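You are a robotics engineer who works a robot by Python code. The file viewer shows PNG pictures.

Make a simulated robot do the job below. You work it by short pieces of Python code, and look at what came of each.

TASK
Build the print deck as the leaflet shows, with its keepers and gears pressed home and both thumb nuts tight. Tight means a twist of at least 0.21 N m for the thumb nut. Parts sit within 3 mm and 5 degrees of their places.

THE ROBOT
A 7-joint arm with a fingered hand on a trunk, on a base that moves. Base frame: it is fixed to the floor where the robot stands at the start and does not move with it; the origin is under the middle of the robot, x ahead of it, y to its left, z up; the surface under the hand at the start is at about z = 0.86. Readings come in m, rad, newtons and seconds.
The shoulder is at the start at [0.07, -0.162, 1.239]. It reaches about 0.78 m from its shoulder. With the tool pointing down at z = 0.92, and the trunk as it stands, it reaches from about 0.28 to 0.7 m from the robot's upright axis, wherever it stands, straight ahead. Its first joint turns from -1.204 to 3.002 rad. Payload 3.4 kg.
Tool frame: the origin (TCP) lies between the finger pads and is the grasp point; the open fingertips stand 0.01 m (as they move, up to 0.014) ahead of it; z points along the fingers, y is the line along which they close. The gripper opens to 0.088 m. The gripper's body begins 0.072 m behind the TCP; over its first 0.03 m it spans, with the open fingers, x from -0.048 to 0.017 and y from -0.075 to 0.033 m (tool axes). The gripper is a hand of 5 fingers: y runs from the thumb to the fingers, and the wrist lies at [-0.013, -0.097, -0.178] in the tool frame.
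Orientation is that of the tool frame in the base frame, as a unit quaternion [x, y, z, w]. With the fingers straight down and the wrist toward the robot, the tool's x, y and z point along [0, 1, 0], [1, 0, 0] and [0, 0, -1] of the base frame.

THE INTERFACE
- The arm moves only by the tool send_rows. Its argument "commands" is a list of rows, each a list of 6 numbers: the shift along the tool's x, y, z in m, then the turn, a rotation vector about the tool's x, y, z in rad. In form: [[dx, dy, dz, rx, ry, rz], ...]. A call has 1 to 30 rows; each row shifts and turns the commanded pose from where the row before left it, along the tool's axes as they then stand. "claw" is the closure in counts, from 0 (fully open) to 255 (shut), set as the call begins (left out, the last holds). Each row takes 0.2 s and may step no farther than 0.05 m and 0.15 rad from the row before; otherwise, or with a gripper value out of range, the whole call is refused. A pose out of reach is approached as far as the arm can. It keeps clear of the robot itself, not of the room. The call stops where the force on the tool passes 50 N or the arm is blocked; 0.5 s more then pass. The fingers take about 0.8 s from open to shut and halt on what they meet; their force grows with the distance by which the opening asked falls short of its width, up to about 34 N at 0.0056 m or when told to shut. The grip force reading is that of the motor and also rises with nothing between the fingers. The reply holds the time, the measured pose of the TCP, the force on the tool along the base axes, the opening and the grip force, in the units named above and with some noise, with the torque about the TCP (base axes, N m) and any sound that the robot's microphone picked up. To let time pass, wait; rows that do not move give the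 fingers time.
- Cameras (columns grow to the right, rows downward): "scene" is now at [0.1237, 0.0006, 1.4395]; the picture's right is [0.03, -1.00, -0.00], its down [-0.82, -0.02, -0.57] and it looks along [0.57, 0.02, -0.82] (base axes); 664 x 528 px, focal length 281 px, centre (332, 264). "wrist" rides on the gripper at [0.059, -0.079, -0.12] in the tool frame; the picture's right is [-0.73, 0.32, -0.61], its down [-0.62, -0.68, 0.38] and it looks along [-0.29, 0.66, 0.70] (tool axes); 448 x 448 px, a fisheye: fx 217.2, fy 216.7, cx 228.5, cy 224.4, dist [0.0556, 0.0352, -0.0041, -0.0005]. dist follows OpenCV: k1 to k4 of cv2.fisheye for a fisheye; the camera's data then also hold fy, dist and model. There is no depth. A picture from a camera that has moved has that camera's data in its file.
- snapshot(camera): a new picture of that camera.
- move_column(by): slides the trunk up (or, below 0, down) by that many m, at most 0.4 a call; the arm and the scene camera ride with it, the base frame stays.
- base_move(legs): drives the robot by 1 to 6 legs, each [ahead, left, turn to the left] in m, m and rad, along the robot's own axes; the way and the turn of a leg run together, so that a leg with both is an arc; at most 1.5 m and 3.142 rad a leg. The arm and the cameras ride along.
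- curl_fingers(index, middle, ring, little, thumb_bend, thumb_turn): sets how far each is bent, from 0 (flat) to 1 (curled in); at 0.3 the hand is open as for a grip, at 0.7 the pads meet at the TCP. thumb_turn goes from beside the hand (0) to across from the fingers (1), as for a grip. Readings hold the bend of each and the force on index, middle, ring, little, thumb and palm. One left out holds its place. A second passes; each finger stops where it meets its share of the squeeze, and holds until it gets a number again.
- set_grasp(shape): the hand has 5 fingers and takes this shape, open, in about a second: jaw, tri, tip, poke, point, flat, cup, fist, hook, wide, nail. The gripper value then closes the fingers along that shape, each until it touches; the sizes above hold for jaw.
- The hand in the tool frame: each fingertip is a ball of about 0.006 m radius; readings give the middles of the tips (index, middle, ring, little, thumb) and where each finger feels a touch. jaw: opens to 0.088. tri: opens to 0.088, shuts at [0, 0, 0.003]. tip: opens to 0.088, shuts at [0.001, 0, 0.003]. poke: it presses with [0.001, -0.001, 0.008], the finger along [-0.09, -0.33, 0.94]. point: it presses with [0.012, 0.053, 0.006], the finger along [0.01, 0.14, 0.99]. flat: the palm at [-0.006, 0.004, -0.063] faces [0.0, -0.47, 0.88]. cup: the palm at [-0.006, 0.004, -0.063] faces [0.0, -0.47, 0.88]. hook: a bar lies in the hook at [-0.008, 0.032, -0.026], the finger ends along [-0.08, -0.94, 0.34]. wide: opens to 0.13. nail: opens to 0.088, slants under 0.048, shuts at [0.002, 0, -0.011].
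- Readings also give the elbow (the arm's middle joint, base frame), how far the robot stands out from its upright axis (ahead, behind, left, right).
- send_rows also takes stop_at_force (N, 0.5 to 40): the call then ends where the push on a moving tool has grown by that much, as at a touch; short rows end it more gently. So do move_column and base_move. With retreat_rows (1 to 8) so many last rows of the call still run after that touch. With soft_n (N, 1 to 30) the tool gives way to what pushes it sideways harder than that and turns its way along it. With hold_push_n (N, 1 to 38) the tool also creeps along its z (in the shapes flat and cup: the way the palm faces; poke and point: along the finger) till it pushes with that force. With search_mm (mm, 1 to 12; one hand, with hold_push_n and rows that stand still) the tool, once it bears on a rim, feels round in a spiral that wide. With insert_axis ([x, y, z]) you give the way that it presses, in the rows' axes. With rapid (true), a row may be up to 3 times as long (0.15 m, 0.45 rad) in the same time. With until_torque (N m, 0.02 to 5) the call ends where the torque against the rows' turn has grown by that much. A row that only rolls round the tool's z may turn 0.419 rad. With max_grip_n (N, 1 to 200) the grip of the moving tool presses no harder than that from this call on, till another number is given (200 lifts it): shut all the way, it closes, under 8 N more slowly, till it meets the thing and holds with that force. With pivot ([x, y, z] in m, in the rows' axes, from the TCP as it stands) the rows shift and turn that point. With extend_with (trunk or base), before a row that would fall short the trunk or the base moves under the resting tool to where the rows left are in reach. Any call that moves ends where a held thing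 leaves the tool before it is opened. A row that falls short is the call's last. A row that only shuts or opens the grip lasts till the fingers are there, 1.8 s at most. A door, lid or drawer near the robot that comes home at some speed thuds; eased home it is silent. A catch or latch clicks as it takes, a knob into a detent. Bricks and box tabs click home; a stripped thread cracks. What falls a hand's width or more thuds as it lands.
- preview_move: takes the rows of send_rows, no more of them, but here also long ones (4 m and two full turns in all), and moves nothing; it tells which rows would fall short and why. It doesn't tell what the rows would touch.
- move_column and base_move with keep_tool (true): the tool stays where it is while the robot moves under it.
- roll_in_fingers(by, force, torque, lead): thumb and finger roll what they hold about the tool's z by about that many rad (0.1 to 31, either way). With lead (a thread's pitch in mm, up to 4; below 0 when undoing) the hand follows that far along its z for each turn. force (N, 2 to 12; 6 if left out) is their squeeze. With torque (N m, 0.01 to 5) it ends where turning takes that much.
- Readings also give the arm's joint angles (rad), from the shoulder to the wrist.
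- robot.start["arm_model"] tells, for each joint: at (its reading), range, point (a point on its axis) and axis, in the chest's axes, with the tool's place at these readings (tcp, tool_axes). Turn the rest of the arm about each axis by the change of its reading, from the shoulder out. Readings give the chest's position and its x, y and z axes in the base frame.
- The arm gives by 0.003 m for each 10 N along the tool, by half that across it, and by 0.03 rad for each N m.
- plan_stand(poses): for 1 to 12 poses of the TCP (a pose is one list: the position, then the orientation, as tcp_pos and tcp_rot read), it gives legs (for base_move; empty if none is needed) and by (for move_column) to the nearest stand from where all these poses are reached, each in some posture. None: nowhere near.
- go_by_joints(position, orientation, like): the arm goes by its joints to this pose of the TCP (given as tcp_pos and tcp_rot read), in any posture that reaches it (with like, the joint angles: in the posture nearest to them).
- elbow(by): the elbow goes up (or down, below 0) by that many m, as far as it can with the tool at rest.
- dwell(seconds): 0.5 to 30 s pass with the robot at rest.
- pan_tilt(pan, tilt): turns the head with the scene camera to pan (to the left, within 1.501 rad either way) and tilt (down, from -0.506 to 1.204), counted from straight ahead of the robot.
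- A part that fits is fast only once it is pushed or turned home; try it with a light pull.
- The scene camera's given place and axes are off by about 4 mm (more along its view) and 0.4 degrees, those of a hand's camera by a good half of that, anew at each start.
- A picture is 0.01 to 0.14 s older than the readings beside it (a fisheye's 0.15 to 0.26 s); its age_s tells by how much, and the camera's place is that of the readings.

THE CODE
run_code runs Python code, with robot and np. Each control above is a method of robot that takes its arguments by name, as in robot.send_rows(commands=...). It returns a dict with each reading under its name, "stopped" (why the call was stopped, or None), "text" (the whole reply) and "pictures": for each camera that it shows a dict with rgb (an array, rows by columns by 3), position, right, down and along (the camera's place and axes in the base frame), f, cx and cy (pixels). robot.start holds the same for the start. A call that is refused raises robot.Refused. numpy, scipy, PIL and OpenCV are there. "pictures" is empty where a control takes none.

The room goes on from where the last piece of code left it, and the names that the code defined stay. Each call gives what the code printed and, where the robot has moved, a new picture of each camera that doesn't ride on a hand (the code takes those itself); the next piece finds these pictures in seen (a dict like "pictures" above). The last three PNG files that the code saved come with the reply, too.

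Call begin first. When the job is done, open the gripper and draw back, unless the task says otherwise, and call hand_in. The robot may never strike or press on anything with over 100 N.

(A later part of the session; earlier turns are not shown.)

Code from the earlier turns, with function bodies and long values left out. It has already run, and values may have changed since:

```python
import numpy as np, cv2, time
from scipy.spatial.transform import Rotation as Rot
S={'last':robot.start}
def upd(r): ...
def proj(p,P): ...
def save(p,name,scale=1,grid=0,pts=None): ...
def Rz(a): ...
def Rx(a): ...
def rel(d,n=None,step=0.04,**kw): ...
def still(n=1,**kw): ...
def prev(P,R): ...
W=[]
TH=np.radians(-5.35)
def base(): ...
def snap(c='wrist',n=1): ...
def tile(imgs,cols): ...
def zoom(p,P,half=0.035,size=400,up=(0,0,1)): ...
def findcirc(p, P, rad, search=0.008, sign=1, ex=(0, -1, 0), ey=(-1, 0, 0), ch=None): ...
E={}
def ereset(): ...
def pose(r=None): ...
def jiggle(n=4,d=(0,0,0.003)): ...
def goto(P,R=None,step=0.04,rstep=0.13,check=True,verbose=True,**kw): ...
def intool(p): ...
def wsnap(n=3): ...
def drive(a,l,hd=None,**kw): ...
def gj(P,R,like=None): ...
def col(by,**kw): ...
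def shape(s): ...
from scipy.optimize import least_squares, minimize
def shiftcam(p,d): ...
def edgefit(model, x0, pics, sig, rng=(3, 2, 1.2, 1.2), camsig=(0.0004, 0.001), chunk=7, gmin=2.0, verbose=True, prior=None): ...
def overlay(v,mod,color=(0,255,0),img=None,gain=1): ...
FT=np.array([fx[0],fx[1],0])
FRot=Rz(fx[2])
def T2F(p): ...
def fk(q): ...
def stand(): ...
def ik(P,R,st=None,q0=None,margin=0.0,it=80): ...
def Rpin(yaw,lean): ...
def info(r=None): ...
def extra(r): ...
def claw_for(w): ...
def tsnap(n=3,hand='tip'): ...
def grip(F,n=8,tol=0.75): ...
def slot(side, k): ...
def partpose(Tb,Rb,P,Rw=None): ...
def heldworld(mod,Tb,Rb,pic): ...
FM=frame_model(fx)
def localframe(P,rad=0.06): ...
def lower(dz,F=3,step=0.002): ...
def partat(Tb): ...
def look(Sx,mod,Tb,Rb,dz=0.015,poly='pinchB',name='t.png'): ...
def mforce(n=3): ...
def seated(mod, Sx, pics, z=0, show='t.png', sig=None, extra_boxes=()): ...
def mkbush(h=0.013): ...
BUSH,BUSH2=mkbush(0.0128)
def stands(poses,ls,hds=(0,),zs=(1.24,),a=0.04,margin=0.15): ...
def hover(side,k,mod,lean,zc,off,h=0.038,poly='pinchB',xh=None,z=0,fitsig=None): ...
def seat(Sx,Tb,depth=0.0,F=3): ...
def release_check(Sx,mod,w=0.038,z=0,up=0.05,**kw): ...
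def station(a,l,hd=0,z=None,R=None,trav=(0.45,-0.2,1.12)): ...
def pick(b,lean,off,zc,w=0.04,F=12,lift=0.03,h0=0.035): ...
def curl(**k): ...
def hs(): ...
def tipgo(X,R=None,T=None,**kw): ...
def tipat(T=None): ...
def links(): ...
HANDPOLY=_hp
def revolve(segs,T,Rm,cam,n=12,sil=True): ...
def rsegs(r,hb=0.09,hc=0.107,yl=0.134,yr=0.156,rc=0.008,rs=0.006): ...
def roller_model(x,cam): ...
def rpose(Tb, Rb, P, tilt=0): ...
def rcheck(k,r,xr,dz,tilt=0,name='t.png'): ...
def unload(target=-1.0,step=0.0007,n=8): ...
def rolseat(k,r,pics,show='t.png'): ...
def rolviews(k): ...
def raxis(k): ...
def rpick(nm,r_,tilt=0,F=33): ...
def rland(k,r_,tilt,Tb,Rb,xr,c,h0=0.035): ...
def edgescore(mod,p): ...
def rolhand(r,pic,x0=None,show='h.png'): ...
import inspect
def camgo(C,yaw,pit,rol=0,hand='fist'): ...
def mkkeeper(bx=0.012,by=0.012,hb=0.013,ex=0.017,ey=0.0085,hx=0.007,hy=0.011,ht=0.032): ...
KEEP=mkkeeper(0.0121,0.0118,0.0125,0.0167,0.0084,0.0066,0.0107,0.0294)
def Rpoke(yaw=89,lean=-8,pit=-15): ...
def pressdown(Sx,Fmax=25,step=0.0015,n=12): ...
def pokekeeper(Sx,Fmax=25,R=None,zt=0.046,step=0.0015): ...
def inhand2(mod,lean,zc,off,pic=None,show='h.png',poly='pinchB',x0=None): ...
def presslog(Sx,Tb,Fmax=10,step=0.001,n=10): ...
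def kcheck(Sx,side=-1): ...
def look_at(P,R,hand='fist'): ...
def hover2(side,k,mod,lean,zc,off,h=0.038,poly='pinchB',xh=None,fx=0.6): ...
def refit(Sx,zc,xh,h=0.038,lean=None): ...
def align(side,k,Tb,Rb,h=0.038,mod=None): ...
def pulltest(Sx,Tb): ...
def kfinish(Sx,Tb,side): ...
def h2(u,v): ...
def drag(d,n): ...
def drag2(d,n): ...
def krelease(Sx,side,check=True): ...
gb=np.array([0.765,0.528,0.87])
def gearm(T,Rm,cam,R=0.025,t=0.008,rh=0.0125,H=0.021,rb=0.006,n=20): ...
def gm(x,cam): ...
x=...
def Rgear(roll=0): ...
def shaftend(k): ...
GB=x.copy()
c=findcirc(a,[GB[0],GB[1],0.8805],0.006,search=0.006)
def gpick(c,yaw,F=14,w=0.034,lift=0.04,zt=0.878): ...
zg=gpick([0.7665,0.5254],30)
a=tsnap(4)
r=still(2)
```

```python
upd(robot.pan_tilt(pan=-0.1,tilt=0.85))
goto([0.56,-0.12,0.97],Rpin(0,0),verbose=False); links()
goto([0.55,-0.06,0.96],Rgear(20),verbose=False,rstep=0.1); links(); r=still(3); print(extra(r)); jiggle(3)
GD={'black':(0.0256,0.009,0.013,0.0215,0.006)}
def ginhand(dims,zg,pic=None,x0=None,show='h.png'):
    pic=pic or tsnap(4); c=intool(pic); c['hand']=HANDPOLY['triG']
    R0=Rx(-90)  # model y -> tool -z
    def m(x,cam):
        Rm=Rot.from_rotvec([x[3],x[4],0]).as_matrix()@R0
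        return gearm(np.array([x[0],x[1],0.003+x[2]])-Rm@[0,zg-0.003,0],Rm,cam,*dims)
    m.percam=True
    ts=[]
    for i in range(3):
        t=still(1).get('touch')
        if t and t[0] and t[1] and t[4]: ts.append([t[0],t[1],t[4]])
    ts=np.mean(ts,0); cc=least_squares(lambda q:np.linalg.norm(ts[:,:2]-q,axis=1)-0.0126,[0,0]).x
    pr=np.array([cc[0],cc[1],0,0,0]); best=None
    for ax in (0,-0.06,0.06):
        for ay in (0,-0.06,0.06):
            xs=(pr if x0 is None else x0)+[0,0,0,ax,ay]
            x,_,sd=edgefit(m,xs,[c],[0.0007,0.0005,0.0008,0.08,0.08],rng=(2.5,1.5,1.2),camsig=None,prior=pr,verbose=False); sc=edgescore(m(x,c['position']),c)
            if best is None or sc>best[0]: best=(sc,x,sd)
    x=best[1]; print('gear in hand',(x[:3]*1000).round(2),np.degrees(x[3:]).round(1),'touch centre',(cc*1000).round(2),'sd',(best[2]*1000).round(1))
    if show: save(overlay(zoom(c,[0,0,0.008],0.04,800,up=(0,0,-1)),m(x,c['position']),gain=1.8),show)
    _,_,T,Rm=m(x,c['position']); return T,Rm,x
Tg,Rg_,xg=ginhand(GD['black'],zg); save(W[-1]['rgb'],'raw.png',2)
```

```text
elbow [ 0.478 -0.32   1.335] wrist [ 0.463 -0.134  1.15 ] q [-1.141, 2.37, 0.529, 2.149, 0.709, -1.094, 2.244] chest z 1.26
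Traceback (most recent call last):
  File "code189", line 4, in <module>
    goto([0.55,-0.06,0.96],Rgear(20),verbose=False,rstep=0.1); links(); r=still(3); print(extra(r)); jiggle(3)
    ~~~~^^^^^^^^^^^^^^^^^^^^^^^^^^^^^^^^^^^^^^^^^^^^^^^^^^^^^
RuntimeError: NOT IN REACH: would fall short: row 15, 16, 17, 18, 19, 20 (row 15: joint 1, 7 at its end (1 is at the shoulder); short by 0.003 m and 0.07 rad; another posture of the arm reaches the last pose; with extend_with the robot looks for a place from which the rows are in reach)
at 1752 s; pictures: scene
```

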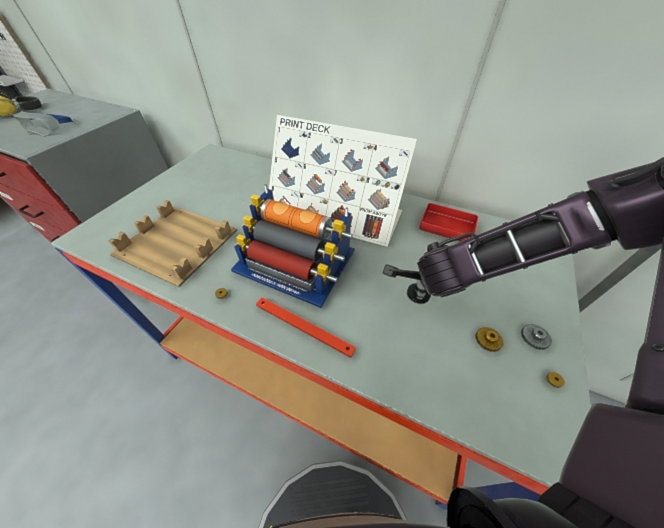

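```python
RG=np.array(robot.start['arm_model']['range'])
print(ik(np.array([0.55,-0.06,0.96]),Rgear(20)))
def sols(P,R,st,n=25,seed=0):
    rs=np.random.RandomState(seed); out=[]
    for i in range(n):
        q0=rs.uniform(RG[:,0]+0.2,RG[:,1]-0.2); q0[0]=rs.uniform(0.3,2.5); q0[3]=1.5
        res_=ik(P,R,st,q0,0.1)
        q,e=res_[0],res_[1]
        if e<0.001:
            pts=fk(q)[2]@Rz(st[2]).T+[st[0],st[1],st[3]]
            out.append((min(np.minimum(q-RG[:,0],RG[:,1]-q)),q,pts[3]))
    out.sort(key=lambda t:-t[0]); return out
for roll in (0,30,60):
    for st in ([0.04,-0.15,30,1.26],[0.04,0.05,0,1.26]):
        print('roll',roll,st)
        for mg,q,el in sols(shaftend(1),Rgear(roll),st)[:4]: print('   ',round(mg,2),q.round(2),el.round(2))
```

```text
(array([-1.1519,  2.2393,  0.1883,  1.9319,  1.7657,  0.444 ,  2.4582]), np.float64(0.035327050721804094), array([[ 0.1496, -0.1984,  1.2603],
       [ 0.1836, -0.2556,  1.2603],
       [ 0.27  , -0.2704,  1.2902],
       [ 0.4817, -0.2998,  1.3337],
       [ 0.511 , -0.2845,  1.2519],
       [ 0.5129, -0.2463,  1.0785],
       [ 0.5258, -0.2034,  1.0466]]))
roll 0 [0.04, -0.15, 30, 1.26]
    0.8 [ 0.64  0.72 -1.    1.55 -1.7   0.61 -0.66] [ 0.41 -0.34  1.07]
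    0.66 [ 1.22  0.78 -1.91  1.55 -0.91  0.13 -1.02] [ 0.47 -0.31  1.17]
    0.66 [ 0.52  0.64 -0.77  1.55 -1.79  0.76 -0.7 ] [ 0.39 -0.33  1.05]
    0.58 [ 0.46  0.59 -0.65  1.55 -1.84  0.83 -0.73] [ 0.38 -0.32  1.03]
roll 0 [0.04, 0.05, 0, 1.26]
    0.45 [ 0.76  0.54 -1.05  1.34 -1.37  0.97 -1.22] [ 0.31 -0.25  1.07]
    0.29 [ 1.23  0.58 -1.89  1.34  2.57 -0.58  1.54] [ 0.36 -0.26  1.16]
    0.23 [ 0.6   0.42 -0.71  1.34 -1.62  1.18 -1.21] [ 0.29 -0.22  1.03]
    0.21 [ 0.59  0.4  -0.68  1.34  1.49 -1.21  1.93] [ 0.29 -0.21  1.03]
roll 30 [0.04, -0.15, 30, 1.26]
    0.63 [ 1.    0.8  -1.7   1.68 -0.15 -0.32 -2.37] [ 0.45 -0.33  1.13]
    0.6 [ 0.35  0.59 -0.67  1.68  0.77 -0.58  2.4 ] [ 0.36 -0.34  1.02]
    0.52 [ 0.19  0.33 -0.28  1.68 -2.34  0.83 -1.12] [ 0.3  -0.29  0.98]
    0.52 [ 0.17  0.24 -0.19  1.68  0.79 -0.89  1.93] [ 0.28 -0.27  0.97]
roll 30 [0.04, 0.05, 0, 1.26]
    0.95 [ 0.76  0.65 -1.25  1.52 -1.45  0.46 -1.51] [ 0.3  -0.28  1.08]
    0.84 [ 0.65  0.61 -1.07  1.52 -1.56  0.57 -1.5 ] [ 0.28 -0.27  1.06]
    0.57 [ 0.45  0.46 -0.68  1.52 -1.77  0.84 -1.54] [ 0.25 -0.23  1.01]
    0.56 [ 0.44  0.45 -0.66  1.52 -1.79  0.86 -1.54] [ 0.25 -0.23  1.01]
roll 60 [0.04, -0.15, 30, 1.26]
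    0.84 [ 0.17  0.44 -0.51  1.65  0.36 -0.32  2.12] [ 0.3  -0.32  0.98]
    0.53 [ 0.06  0.13 -0.12  1.65  0.77 -0.54  1.34] [ 0.24 -0.26  0.96]
    0.53 [ 1.11  0.7  -2.04  1.65 -0.82 -0.77 -2.03] [ 0.46 -0.3   1.14]
    0.46 [ 0.07  0.19 -0.19  1.65 -2.4   0.49 -1.7 ] [ 0.25 -0.28  0.96]
roll 60 [0.04, 0.05, 0, 1.26]
    0.95 [ 0.88  0.67 -1.61  1.52  1.09  0.17  1.92] [ 0.31 -0.28  1.09]
    0.84 [ 0.95  0.67 -1.73  1.52 -1.87 -0.23 -1.34] [ 0.32 -0.28  1.11]
    0.8 [ 0.29  0.41 -0.58  1.52 -1.66  0.56 -2.2 ] [ 0.22 -0.22  0.99]
    0.8 [ 0.42  0.54 -0.84  1.52 -1.47  0.36 -2.21] [ 0.24 -0.25  1.02]
at 1752 s; pictures: none, as the robot has not moved
```

```python
goto([0.56,-0.2,1.12],Rpin(0,0),verbose=False); links()
st=stand()
for mg,q,el in sols(np.array([0.55,-0.15,1.13]),Rgear(0),st)[:5]: print('   ',round(mg,2),q.round(2),el.round(2))
```

```text
elbow [ 0.386 -0.447  1.393] wrist [ 0.46  -0.213  1.301] q [-0.346, 2.061, 0.264, 2.316, 1.141, -1.147, 1.662] chest z 1.259
    0.53 [ 1.03  1.62 -1.17  1.98  2.3  -0.78  2.12] [ 0.35 -0.51  1.26]
    0.53 [-0.58  1.48  0.53  1.98 -0.97  0.87 -0.93] [ 0.35 -0.51  1.23]
    0.53 [-0.13  1.89 -0.27  1.98 -0.29  0.59 -1.5 ] [ 0.37 -0.49  1.35]
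    0.53 [ 0.58  1.64 -0.74  1.98 -0.8   0.75 -1.06] [ 0.35 -0.51  1.27]
    0.53 [ 0.96  1.62 -1.1   1.98 -0.84  0.78 -1.03] [ 0.35 -0.51  1.26]
at 1753 s; pictures: scene
```

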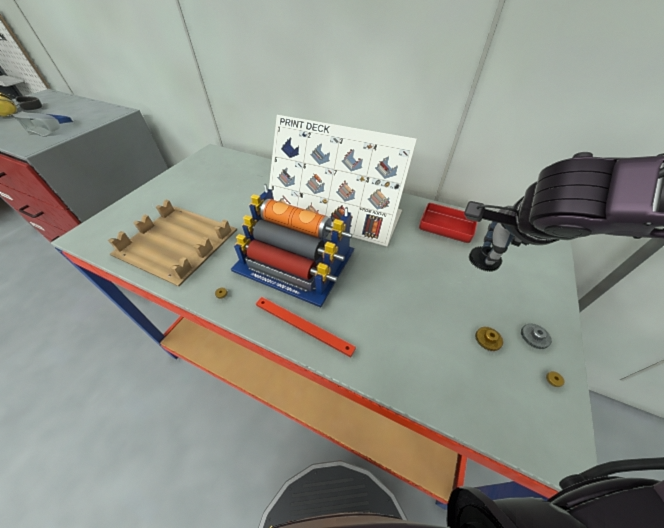

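```python
r=gj([0.55,-0.15,1.13],Rgear(0),like=[0.96,1.5,-1.0,1.98,-0.95,0.85,-1.0]); links(); print(extra(still(2)))
goto([0.55,-0.06,0.97],Rgear(0),verbose=False); links(); r=still(3); print(extra(r)); jiggle(3)
GD={'black':(0.0256,0.009,0.013,0.0215,0.006)}
def ginhand(dims,zg,pic=None,x0=None,show='h.png'):
    pic=pic or tsnap(4); c=intool(pic); c['hand']=HANDPOLY['triG']
    R0=Rx(-90)  # model y -> tool -z
    def m(x,cam):
        Rm=Rot.from_rotvec([x[3],x[4],0]).as_matrix()@R0
        return gearm(np.array([x[0],x[1],0.003+x[2]])-Rm@[0,zg-0.003,0],Rm,cam,*dims)
    m.percam=True
    ts=[]
    for i in range(3):
        t=still(1).get('touch')
        if t and t[0] and t[1] and t[4]: ts.append([t[0],t[1],t[4]])
    ts=np.mean(ts,0); cc=least_squares(lambda q:np.linalg.norm(ts[:,:2]-q,axis=1)-0.0126,[0,0]).x
    pr=np.array([cc[0],cc[1],0,0,0]); best=None
    for ax in (0,-0.06,0.06):
        for ay in (0,-0.06,0.06):
            xs=(pr if x0 is None else x0)+[0,0,0,ax,ay]
            x,_,sd=edgefit(m,xs,[c],[0.0007,0.0005,0.0008,0.08,0.08],rng=(2.5,1.5,1.2),camsig=None,prior=pr,verbose=False); sc=edgescore(m(x,c['position']),c)
            if best is None or sc>best[0]: best=(sc,x,sd)
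    x=best[1]; print('gear in hand',(x[:3]*1000).round(2),np.degrees(x[3:]).round(1),'touch centre',(cc*1000).round(2),'sd',(best[2]*1000).round(1))
    if show: save(overlay(zoom(c,[0,0,0.008],0.04,800,up=(0,0,-1)),m(x,c['position']),gain=1.8),show)
    _,_,T,Rm=m(x,c['position']); return T,Rm,x
Tg,Rg_,xg=ginhand(GD['black'],zg); save(W[-1]['rgb'],'raw.png',2)
```

```text
Traceback (most recent call last):
  File "code192", line 2, in <module>
    r=gj([0.55,-0.15,1.13],Rgear(0),like=[0.96,1.5,-1.0,1.98,-0.95,0.85,-1.0]); links(); print(extra(still(2)))
Refused: it found no way there; nothing moved
at 1753 s; pictures: scene
```

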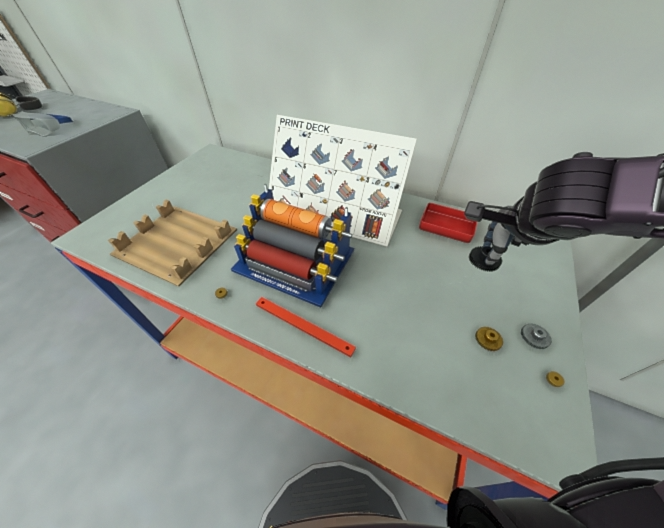

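```python
def fkw(q,st=None):
    st=stand() if st is None else st
    p,R,pts,_=fk(np.array(q)); o=np.array([st[0],st[1],st[3]]); Rb=Rz(st[2])
    return Rb@p+o,Rb@R,pts@Rb.T+o
q0=np.array(S['last']['joint angles']); print(fkw(q0)[0],pose()[0])
way=[q0,np.array([0.9,1.6,-1.0,2.0,1.0,-0.8,1.0]),np.array([0.9,1.55,-1.0,2.0,0.2,0.0,0.0]),np.array([0.96,1.62,-1.1,1.98,-0.84,0.78,-1.03])]
for a_,b_ in zip(way[:-1],way[1:]):
    for t in (0.25,0.5,0.75,1):
        P,R,pts=fkw(a_+(b_-a_)*t); print(t,P.round(3),'z',R[:,2].round(2),'elbow',pts[3].round(2))
```

```text
[ 0.5572 -0.201   1.123 ] [ 0.5598 -0.2005  1.1201]
0.25 [ 0.587 -0.248  1.128] z [ 0.04  0.05 -1.  ] elbow [ 0.36 -0.49  1.37]
0.5 [ 0.608 -0.274  1.117] z [ 0.07  0.11 -0.99] elbow [ 0.34 -0.51  1.33]
0.75 [ 0.626 -0.274  1.098] z [ 0.09  0.17 -0.98] elbow [ 0.34 -0.52  1.29]
1 [ 0.646 -0.249  1.081] z [ 0.12  0.2  -0.97] elbow [ 0.36 -0.51  1.26]
0.25 [ 0.67  -0.23   1.109] z [ 0.39  0.12 -0.91] elbow [ 0.36 -0.51  1.26]
0.5 [ 0.683 -0.207  1.139] z [ 0.65  0.11 -0.75] elbow [ 0.36 -0.51  1.26]
0.75 [ 0.682 -0.181  1.169] z [ 0.84  0.18 -0.51] elbow [ 0.37 -0.51  1.26]
1 [ 0.667 -0.152  1.193] z [ 0.92  0.33 -0.22] elbow [ 0.37 -0.5   1.25]
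0.25 [ 0.645 -0.139  1.204] z [0.86 0.51 0.07] elbow [ 0.36 -0.51  1.26]
0.5 [ 0.614 -0.13   1.197] z [0.64 0.73 0.23] elbow [ 0.36 -0.51  1.26]
0.75 [ 0.58  -0.132  1.171] z [0.33 0.92 0.2 ] elbow [ 0.36 -0.51  1.26]
1 [ 0.551 -0.151  1.13 ] z [ 0.01  1.   -0.  ] elbow [ 0.35 -0.51  1.26]
at 1753 s; pictures: none, as the robot has not moved
```

```python
for q in way[1:]:
    P,R,_=fkw(q); r=gj(P,R,like=[float(v) for v in q])
print(extra(still(2)))
goto([0.55,-0.06,0.97],Rgear(0),verbose=False); links(); r=still(3); print(extra(r)); jiggle(3)
GD={'black':(0.0256,0.009,0.013,0.0215,0.006)}
def ginhand(dims,zg,pic=None,x0=None,show='h.png'):
    pic=pic or tsnap(4); c=intool(pic); c['hand']=HANDPOLY['triG']
    R0=Rx(-90)  # model y -> tool -z
    def m(x,cam):
        Rm=Rot.from_rotvec([x[3],x[4],0]).as_matrix()@R0
        return gearm(np.array([x[0],x[1],0.003+x[2]])-Rm@[0,zg-0.003,0],Rm,cam,*dims)
    m.percam=True
    ts=[]
    for i in range(3):
        t=still(1).get('touch')
        if t and t[0] and t[1] and t[4]: ts.append([t[0],t[1],t[4]])
    ts=np.mean(ts,0); cc=least_squares(lambda q:np.linalg.norm(ts[:,:2]-q,axis=1)-0.0126,[0,0]).x
    pr=np.array([cc[0],cc[1],0,0,0]); best=None
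    for ax in (0,-0.06,0.06):
        for ay in (0,-0.06,0.06):
            xs=(pr if x0 is None else x0)+[0,0,0,ax,ay]
            x,_,sd=edgefit(m,xs,[c],[0.0007,0.0005,0.0008,0.08,0.08],rng=(2.5,1.5,1.2),camsig=None,prior=pr,verbose=False); sc=edgescore(m(x,c['position']),c)
            if best is None or sc>best[0]: best=(sc,x,sd)
    x=best[1]; print('gear in hand',(x[:3]*1000).round(2),np.degrees(x[3:]).round(1),'touch centre',(cc*1000).round(2),'sd',(best[2]*1000).round(1))
    if show: save(overlay(zoom(c,[0,0,0.008],0.04,800,up=(0,0,-1)),m(x,c['position']),gain=1.8),show)
    _,_,T,Rm=m(x,c['position']); return T,Rm,x
Tg,Rg_,xg=ginhand(GD['black'],zg); save(W[-1]['rgb'],'raw.png',2)
```

```text
gj est [ 0.6448 -0.2501  1.0832] meas-est [0. 0. 0.] F [-0.   0.1 -0.6] T [-0.02 -0.01 -0.02] w 0.0187 ff 13.9 stop None [0.707, 1.616, -0.799, 2.014, 1.005, -0.801, 1.005]
Traceback (most recent call last):
  File "code194", line 3, in <module>
    P,R,_=fkw(q); r=gj(P,R,like=[float(v) for v in q])
                    ~~^^^^^^^^^^^^^^^^^^^^^^^^^^^^^^^^
Refused: it found no way there; nothing moved
at 1756 s; pictures: scene
```

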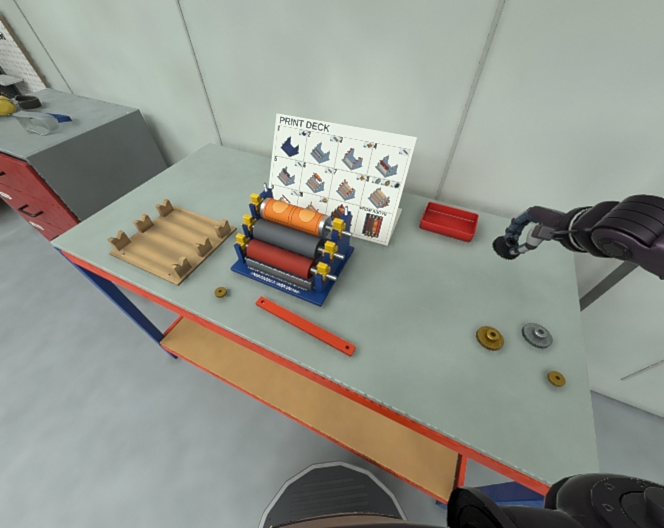

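```python
for a_,b_ in zip(way[1:-1],way[2:]):
    for t in (0.25,0.5,0.75,1):
        P,R,pts=fkw(a_+(b_-a_)*t); goto(P-[0,0,0.05],R,verbose=False); links()
print(extra(still(2)))
```

```text
elbow [ 0.367 -0.507  1.245] wrist [ 0.535 -0.316  1.181] q [0.621, 1.555, -0.881, 1.972, 0.55, -0.513, 0.948] chest z 1.256
elbow [ 0.368 -0.506  1.242] wrist [ 0.535 -0.313  1.181] q [0.613, 1.545, -0.869, 1.972, 0.208, -0.34, 0.834] chest z 1.256
elbow [ 0.371 -0.504  1.237] wrist [ 0.536 -0.308  1.18 ] q [0.576, 1.525, -0.82, 1.97, -0.295, -0.188, 0.873] chest z 1.256
elbow [ 0.371 -0.502  1.225] wrist [ 0.537 -0.303  1.177] q [0.269, 1.48, -0.487, 1.972, -1.714, -0.08, 1.803] chest z 1.258
elbow [ 0.373 -0.502  1.238] wrist [ 0.539 -0.308  1.178] q [0.602, 1.52, -0.855, 1.958, -2.735, -0.223, 2.314] chest z 1.258
Traceback (most recent call last):
  File "code195", line 4, in <module>
    P,R,pts=fkw(a_+(b_-a_)*t); goto(P-[0,0,0.05],R,verbose=False); links()
                               ~~~~^^^^^^^^^^^^^^^^^^^^^^^^^^^^^^
RuntimeError: NOT IN REACH: would fall short: row 5 (row 5: joint 3, 5 at its end (1 is at the shoulder); short by 0.004 m and 0.052 rad; another posture of the arm reaches the last pose; with extend_with the robot looks for a place from which the rows are in reach)
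at 1764 s; pictures: scene
```

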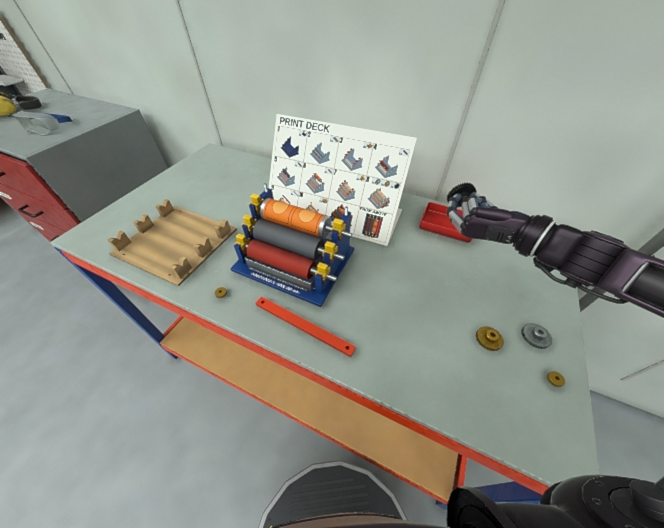

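```python
q=np.array(S['last']['joint angles']); qt=q.copy(); qt[4]=-2.3; qt[5]=0.45; qt[6]=1.6
for t in (0.25,0.5,0.75,1):
    P,R,pts=fkw(q+(qt-q)*t); print(P.round(3),R[:,2].round(2))
try:
    r=gj(P,R,like=[float(v) for v in qt])
except Exception as e: print(e)
links(); print(extra(still(2)))
```

```text
[ 0.67  -0.158  1.14 ] [0.91 0.4  0.06]
[ 0.686 -0.18   1.121] [0.95 0.31 0.02]
[ 0.694 -0.202  1.1  ] [ 0.97  0.23 -0.04]
[ 0.694 -0.224  1.076] [ 0.98  0.18 -0.12]
it found no way there; nothing moved
elbow [ 0.373 -0.502  1.238] wrist [ 0.539 -0.308  1.178] q [0.602, 1.52, -0.855, 1.958, -2.735, -0.223, 2.314] chest z 1.258
mean force: [-0.24, 0.0, -0.23]
at 1765 s; pictures: scene
```

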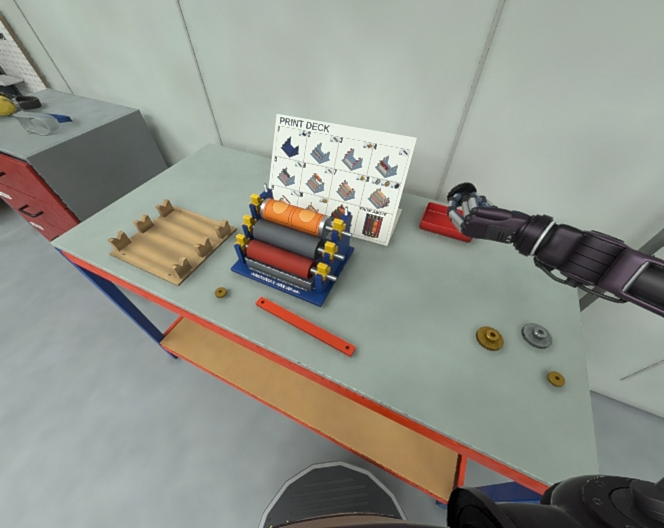

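```python
def jrows(qs):
    rows=[]
    for a_,b_ in zip(qs[:-1],qs[1:]):
        Pa,Ra,_=fkw(a_); Pb,Rb_,_=fkw(b_)
        rows.append([float(v) for v in np.r_[Ra.T@(Pb-Pa),Rot.from_matrix(Ra.T@Rb_).as_rotvec()]])
    return rows
def jmove(qt,step=0.13,go=True):
    q=np.array(S['last']['joint angles']); qt=np.array([q[i] if v is None else v for i,v in enumerate(qt)])
    n=1
    while True:
        rows=jrows([q+(qt-q)*t for t in np.linspace(0,1,n+1)]); A=np.array(rows)
        if np.linalg.norm(A[:,3:],axis=1).max()<step and np.linalg.norm(A[:,:3],axis=1).max()<0.04: break
        n+=1
    zs=[fkw(q+(qt-q)*t)[0] for t in np.linspace(0,1,n+1)]; print('n',n,'min z',np.min(zs,0).round(3),'max',np.max(zs,0).round(3))
    pv=robot.preview_move(commands=rows)['text']; print(pv.split('\n')[0])
    if go and pv.startswith('every'):
        r=upd(robot.send_rows(commands=rows)); ereset(); print(r['stopped']); links()
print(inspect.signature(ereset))
jmove([None]*5+[0.45,None])
```

```text
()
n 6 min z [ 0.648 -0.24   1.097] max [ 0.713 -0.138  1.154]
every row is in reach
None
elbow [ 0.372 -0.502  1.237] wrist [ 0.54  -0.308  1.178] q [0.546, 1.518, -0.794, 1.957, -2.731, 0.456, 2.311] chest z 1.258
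at 1767 s; pictures: scene
```

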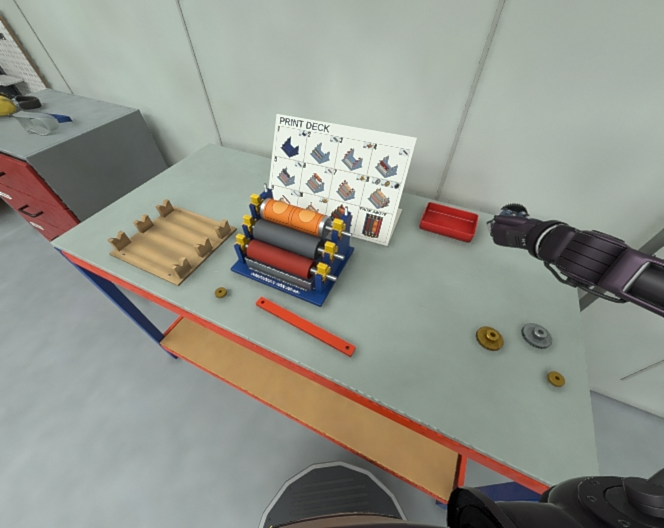

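```python
jmove([None]*4+[-1.8,0.65,0.6]); jmove([None]*4+[-0.9,0.78,-1.0])
print(extra(still(2)))
goto([0.55,-0.06,0.97],Rgear(0),verbose=False); links(); r=still(3); print(extra(r)); jiggle(3)
GD={'black':(0.0256,0.009,0.013,0.0215,0.006)}
def ginhand(dims,zg,pic=None,x0=None,show='h.png'):
    pic=pic or tsnap(4); c=intool(pic); c['hand']=HANDPOLY['triG']
    R0=Rx(-90)  # model y -> tool -z
    def m(x,cam):
        Rm=Rot.from_rotvec([x[3],x[4],0]).as_matrix()@R0
        return gearm(np.array([x[0],x[1],0.003+x[2]])-Rm@[0,zg-0.003,0],Rm,cam,*dims)
    m.percam=True
    ts=[]
    for i in range(3):
        t=still(1).get('touch')
        if t and t[0] and t[1] and t[4]: ts.append([t[0],t[1],t[4]])
    ts=np.mean(ts,0); cc=least_squares(lambda q:np.linalg.norm(ts[:,:2]-q,axis=1)-0.0126,[0,0]).x
    pr=np.array([cc[0],cc[1],0,0,0]); best=None
    for ax in (0,-0.06,0.06):
        for ay in (0,-0.06,0.06):
            xs=(pr if x0 is None else x0)+[0,0,0,ax,ay]
            x,_,sd=edgefit(m,xs,[c],[0.0007,0.0005,0.0008,0.08,0.08],rng=(2.5,1.5,1.2),camsig=None,prior=pr,verbose=False); sc=edgescore(m(x,c['position']),c)
            if best is None or sc>best[0]: best=(sc,x,sd)
    x=best[1]; print('gear in hand',(x[:3]*1000).round(2),np.degrees(x[3:]).round(1),'touch centre',(cc*1000).round(2),'sd',(best[2]*1000).round(1))
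    if show: save(overlay(zoom(c,[0,0,0.008],0.04,800,up=(0,0,-1)),m(x,c['position']),gain=1.8),show)
    _,_,T,Rm=m(x,c['position']); return T,Rm,x
Tg,Rg_,xg=ginhand(GD['black'],zg); save(W[-1]['rgb'],'raw.png',2)
```

```text
n 9 min z [ 0.652 -0.243  1.041] max [ 0.713 -0.21   1.097]
every row is in reach
None
elbow [ 0.373 -0.502  1.239] wrist [ 0.539 -0.307  1.179] q [0.632, 1.522, -0.885, 1.962, -1.808, 0.644, 0.611] chest z 1.258
n 9 min z [ 0.535 -0.21   1.037] max [ 0.651 -0.134  1.074]
every row is in reach
None
elbow [ 0.372 -0.502  1.238] wrist [ 0.54  -0.309  1.179] q [0.581, 1.52, -0.829, 1.955, -0.902, 0.794, -1.004] chest z 1.258
mean force: [0.09, -0.11, -0.43]
elbow [ 0.403 -0.447  1.149] wrist [ 0.535 -0.236  1.068] q [0.592, 1.183, -1.007, 1.81, -1.258, 0.546, -0.93] chest z 1.256
mean force: [0.22, -0.17, -0.44]
gear in hand [ 1.98  2.01 -0.54] [-2.5 -2.4] touch centre [2.21 1.67] sd [ 0.3  0.3  0.6 25.1 21.5]
at 1776 s; pictures: scene, h.png, raw.png
```

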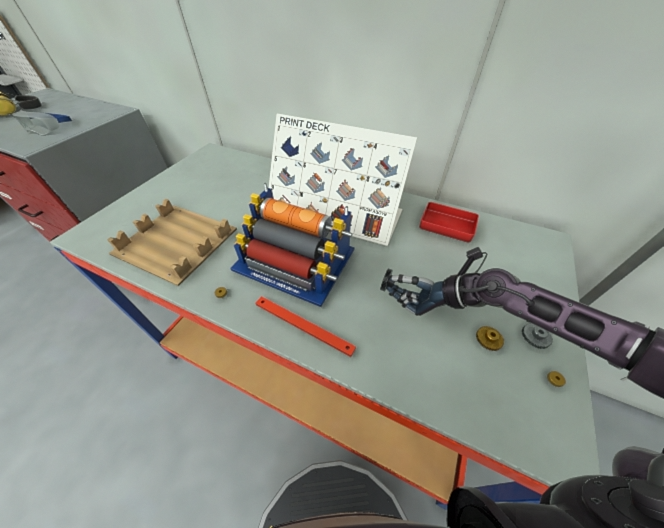

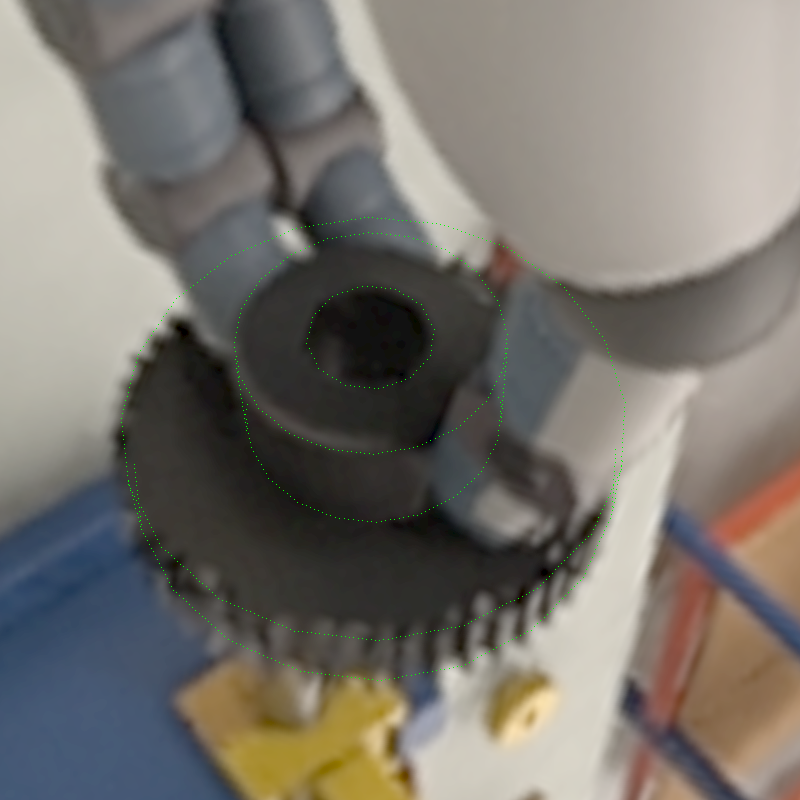

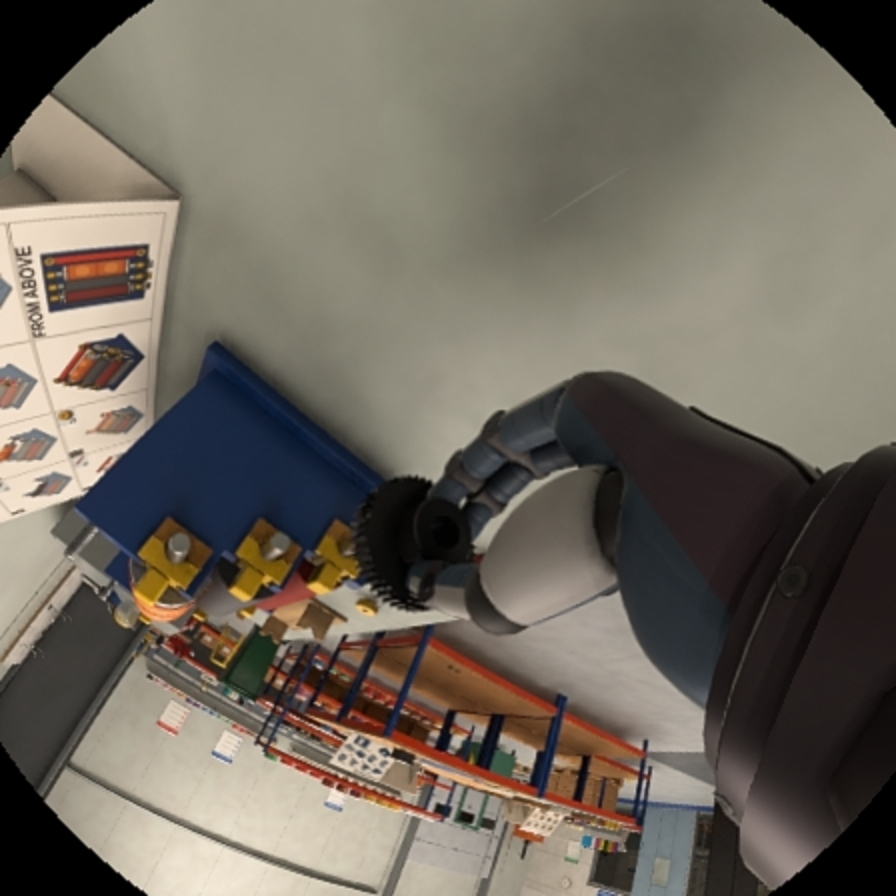

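```python
print(len(W))
c1=intool(W[-2]); c2=intool(W[-1])
def big(c,g=2.2):
    im=zoom(c,[0,0,0.008],0.034,800,up=(0,0,-1))['rgb'].astype(float); return np.clip(255*(im/255)**0.6*1.2,0,255).astype(np.uint8)
save(tile([big(c1),big(c2)],2),'h.png')
save(tile([zoom(W[-1],raxis(k)+[0,-0.135,0.008],0.035,700)['rgb'] for k in (2,3)],2),'t.png')
s=snap('scene'); save(zoom(s,pose()[0],0.06,800),'s.png')
```

```text
260
at 1776 s; pictures: h.png, t.png, s.png
```

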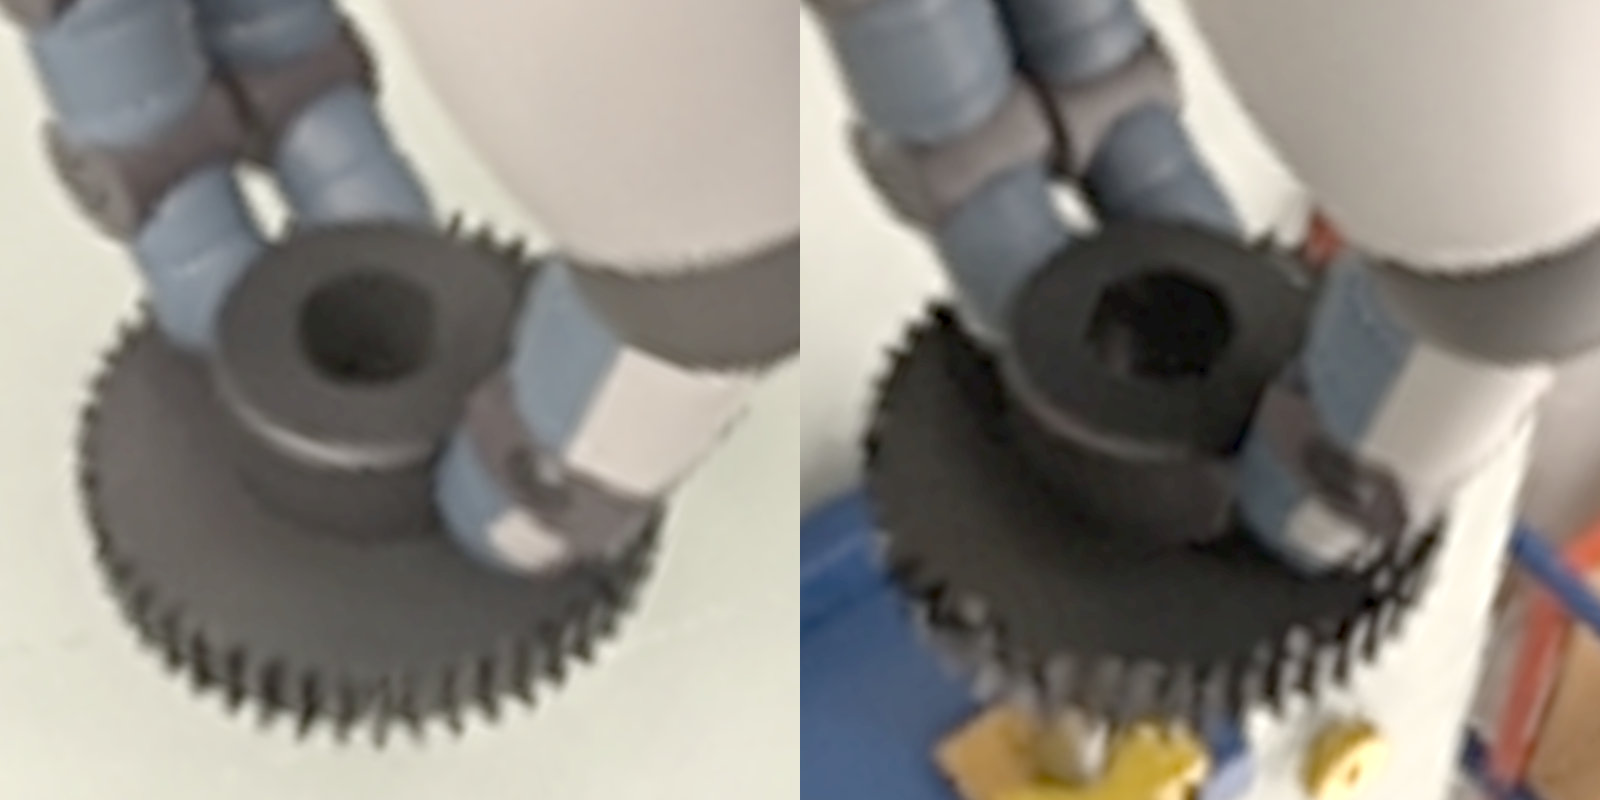

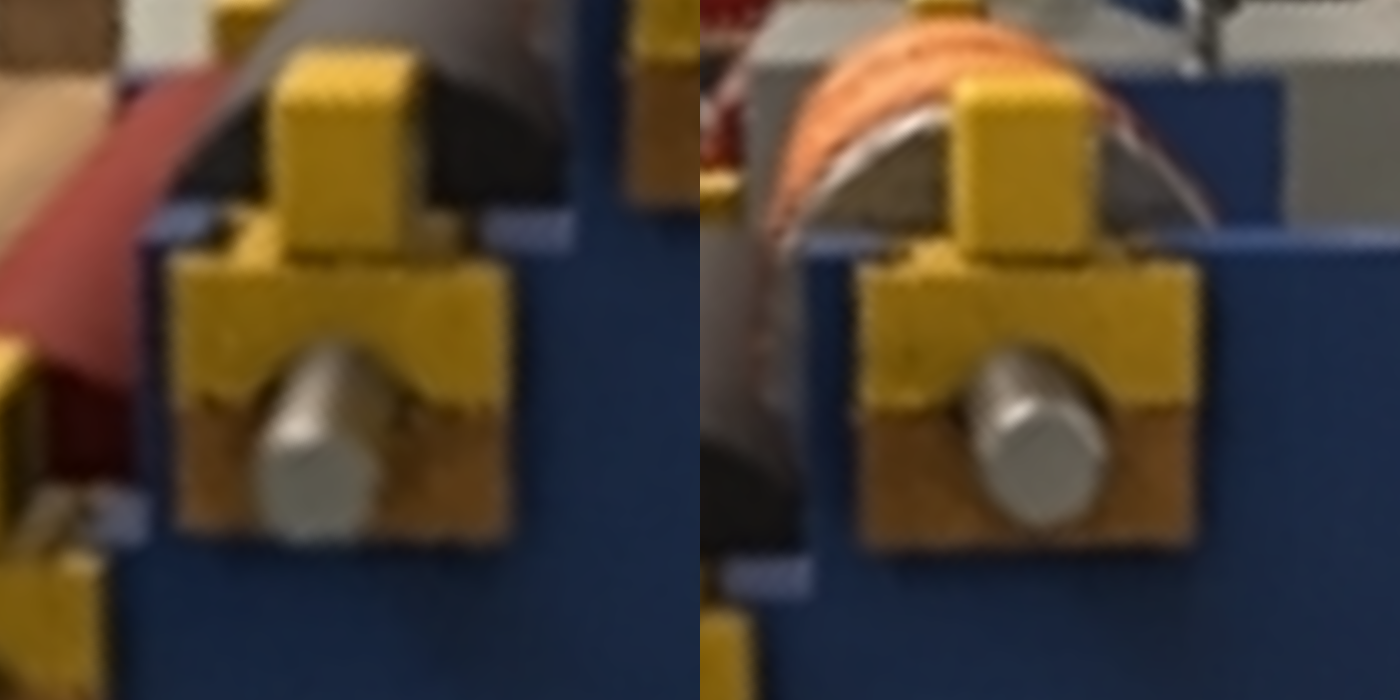

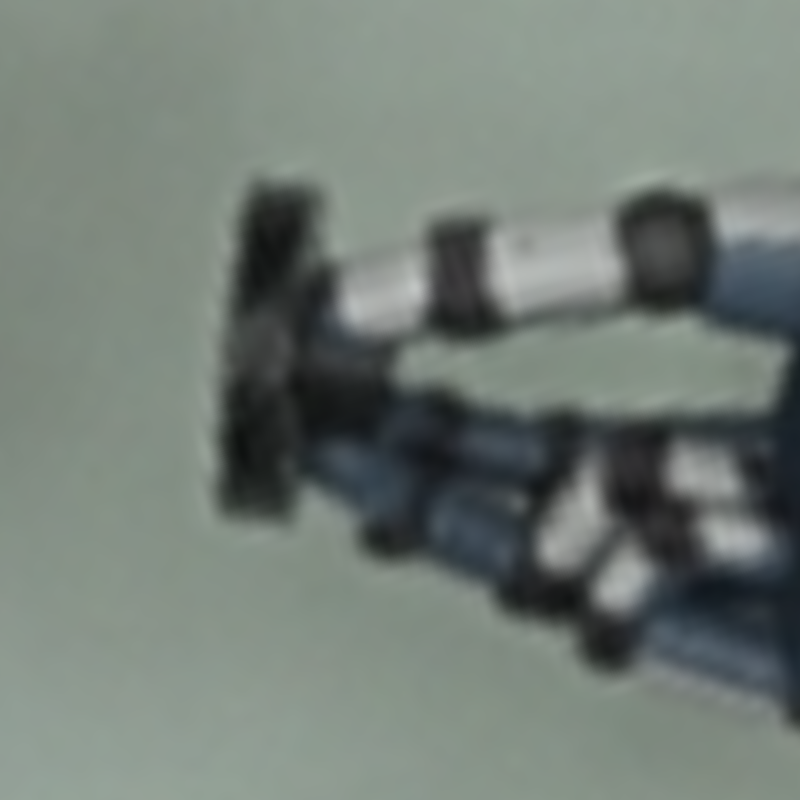

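```python
def bright(p):
    q=dict(p); q['rgb']=np.clip(255*(p['rgb']/255.)**0.6*1.15,0,255).astype(np.uint8); return q
c1['hand']=HANDPOLY['triG']; c2['hand']=HANDPOLY['triG']
R0=Rx(-90)
def mh(x,cam):
    Rm=Rot.from_rotvec([x[3],x[4],0]).as_matrix()@R0
    return gearm(np.array([x[0],x[1],0.003+x[2]])-Rm@[0,zg-0.003,0],Rm,cam,*x[5:])
mh.percam=True
xa,_,sd=edgefit(mh,[0.001,0,0,0,0,0.0256,0.009,0.013,0.0215,0.006],[bright(c1)],[0.001,0.001,0.0005,0.02,0.02,0.0003,0.001,0.0003,0.001,0.0003],rng=(3,2,1.2,1.2),camsig=None,verbose=False)
print((xa[:3]*1000).round(2),np.degrees(xa[3:5]).round(1),(xa[5:]*1000).round(2))
xb,_,sd=edgefit(mh,xa,[bright(c2)],[0.001,0.001,0.0005,0.04,0.04]+[1e-5]*5,rng=(2,1.2,1.2),camsig=None,verbose=False)
print((xb[:3]*1000).round(2),np.degrees(xb[3:5]).round(1),(xb[5:]*1000).round(2))
save(tile([overlay(zoom(bright(c),[0,0,0.008],0.034,800,up=(0,0,-1)),mh(x_,c['position'])) for c,x_ in ((c1,xa),(c2,xb))],2),'h.png')
p,R=pose(); Ed,oc,T,Rm=mh(xb,R.T@(s['position']-p)); 
sh=None
v=zoom(s,p,0.06,800); save(overlay(v,(Ed,oc,p+R@T,R@Rm),gain=1.3),'s.png')
```

```text
[ 1.78  1.86 -0.28] [-0.3 -0.9] [25.62  9.18 13.42 21.1   5.91]
[ 2.09  2.53 -0.29] [ 0.5 -1. ] [25.62  9.18 13.42 21.1   5.91]
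at 1776 s; pictures: h.png, s.png
```

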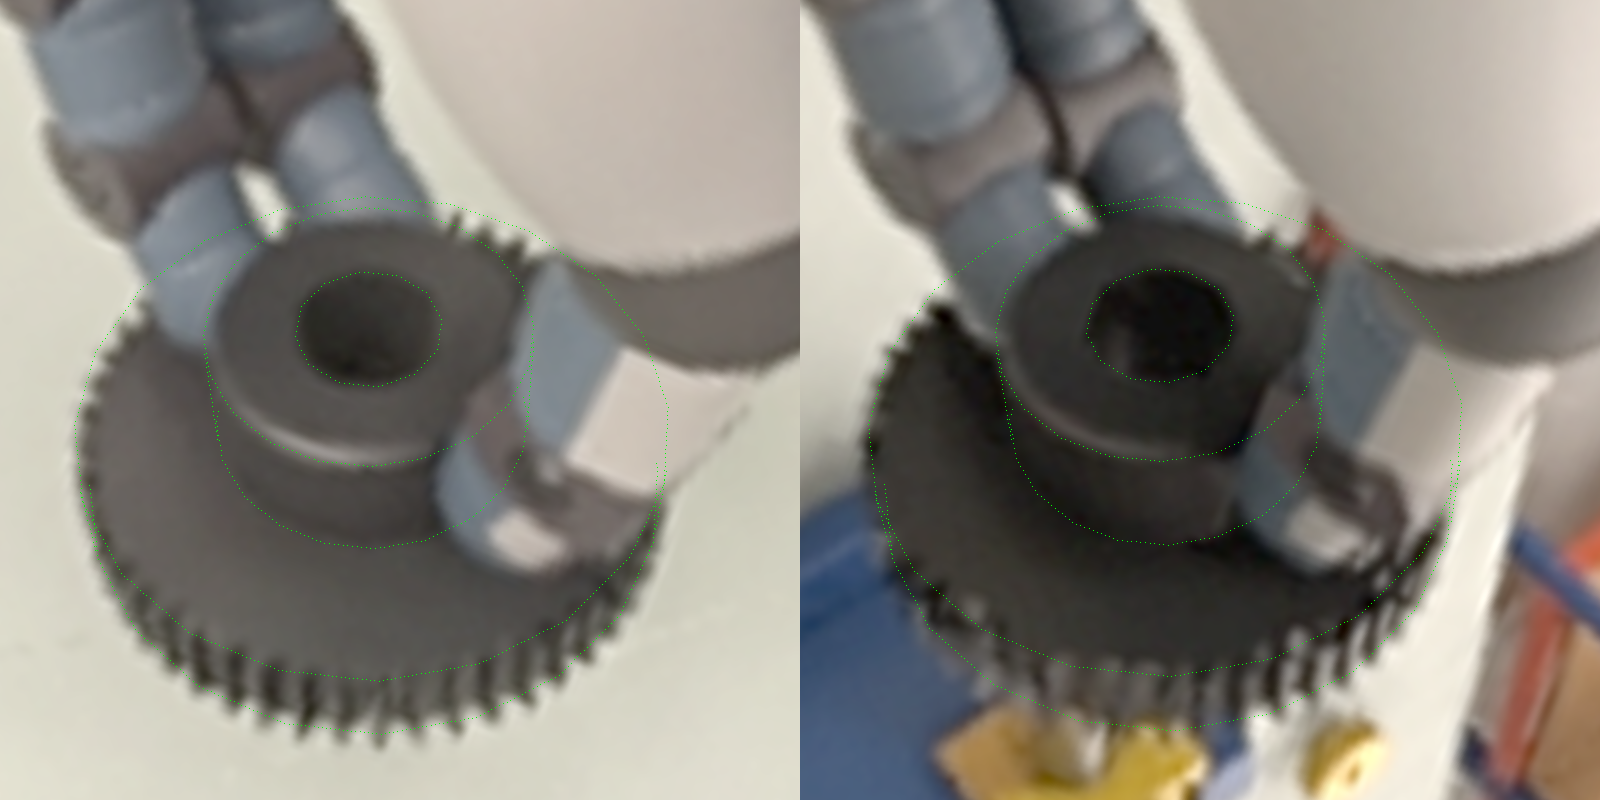

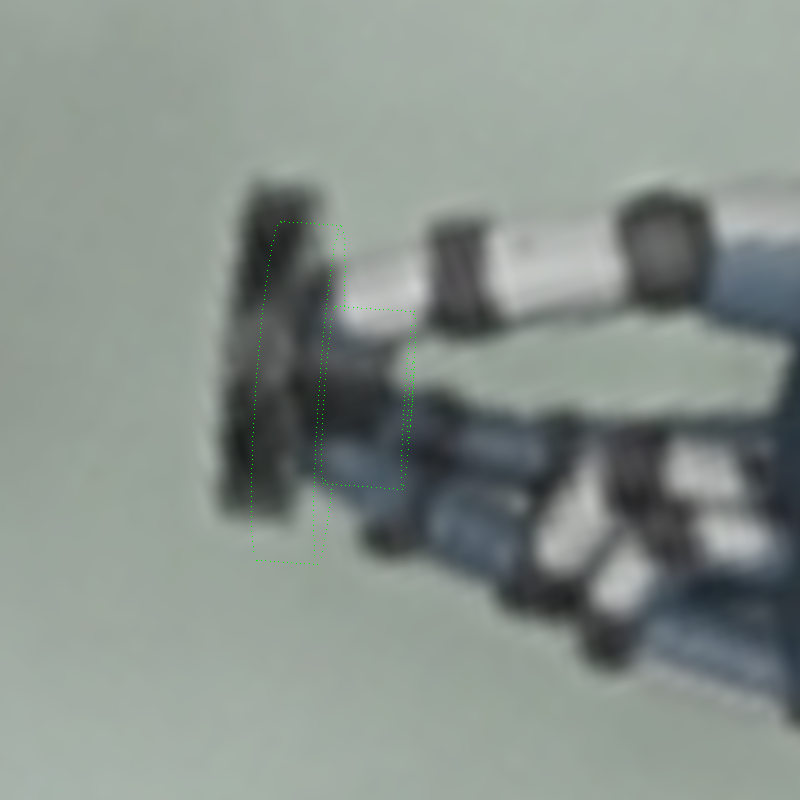

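```python
GD['black']=tuple(xa[5:]); Tg=np.array([0.0022,0.0021,0.0198])
def gearhull(a,Tg,R_=0.027):
    p,R=a['tcp']; pts=np.array([[R_*np.cos(t),R_*np.sin(t),z] for t in np.linspace(0,6.28,16) for z in (0,-0.01)])+Tg
    return cv2.convexHull(proj(a,pts@R.T+p).astype(np.float32))[:,0]
def gsnap(Tg,R_=0.027):
    a=wsnap(4); a['hand']=[HANDPOLY['triG'],gearhull(a,Tg,R_)]; return a
sv2=[]
for P in ([0.50,0.01,0.935],[0.50,-0.02,0.965],[0.53,0.0,0.93]):
    goto(P,Rgear(0),verbose=False); jiggle(3); sv2.append(gsnap(Tg)); links()
RWALL=[e for e in FM[0] if max(e[0][1],e[1][1])<-0.1]
PARTS=[]
for k in (1,2,3):
    o=T2F(slot(-1,k))
    for mod,dz in ((BUSH,0.0),(KEEP,0.0155)): PARTS+=[(np.array(l)+o+[0,0,dz],np.array(h_)+o+[0,0,dz]) for l,h_ in mod[1]]
def rwall(x): return RWALL,list(FM[1])+PARTS,FT+x[:3],FRot
def regframe(a,sig=0.0009):
    xf,_,sd=edgefit(rwall,np.zeros(3),[a],[sig]*3,rng=(3,2,1.2,1.2),camsig=None,verbose=False); print(' frame shift',(xf*1000).round(2),(sd*1000).round(2)); return xf
pc=[shiftcam(a,np.r_[-regframe(a),0,0,0]) for a in sv2]
SE={}
ims=[]
for k in (1,2,3):
    def m(x,cam): return revolve([(0,0.022,0.006)],shaftend(k)+FRot@x[:3],FRot,cam,n=12)
    m.percam=True
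    x,_,sd=edgefit(m,np.zeros(3),pc,[0.0015,0.001,0.0015],rng=(2.5,1.5,1.2),camsig=None,verbose=False); print(k,(x*1000).round(2),(sd*1000).round(2)); SE[k]=shaftend(k)+FRot@x
    for p in pc:
        v=zoom(p,shaftend(k)+[0,0.01,0],0.025,400); img=overlay(v,rwall(np.zeros(3)),gain=1.5); ims.append(overlay(v,m(x,p['position']),(255,0,0),img))
save(tile(ims,3),'t.png')
```

```text
elbow [ 0.412 -0.407  1.111] wrist [ 0.486 -0.167  1.033] q [0.623, 1.005, -1.148, 1.873, -1.78, 0.443, -0.454] chest z 1.256
elbow [ 0.407 -0.436  1.138] wrist [ 0.485 -0.197  1.062] q [0.618, 1.134, -1.117, 1.981, -1.716, 0.44, -0.464] chest z 1.256
elbow [ 0.414 -0.404  1.111] wrist [ 0.516 -0.177  1.027] q [0.63, 0.997, -1.115, 1.751, -1.531, 0.466, -0.724] chest z 1.256
 frame shift [-0.98  0.44  1.45] [0.13 0.46 0.18]
 frame shift [-0.7   0.25 -0.09] [0.14 0.35 0.14]
 frame shift [-0.6  -1.21  0.14] [0.15 0.38 0.1 ]
1 [-0.55  0.12 -0.39] [0.14 0.79 0.38]
2 [-0.22  0.04  0.11] [0.09 0.65 0.21]
3 [-1.28 -0.39  0.38] [0.21 0.7  0.11]
at 1782 s; pictures: scene, t.png
```

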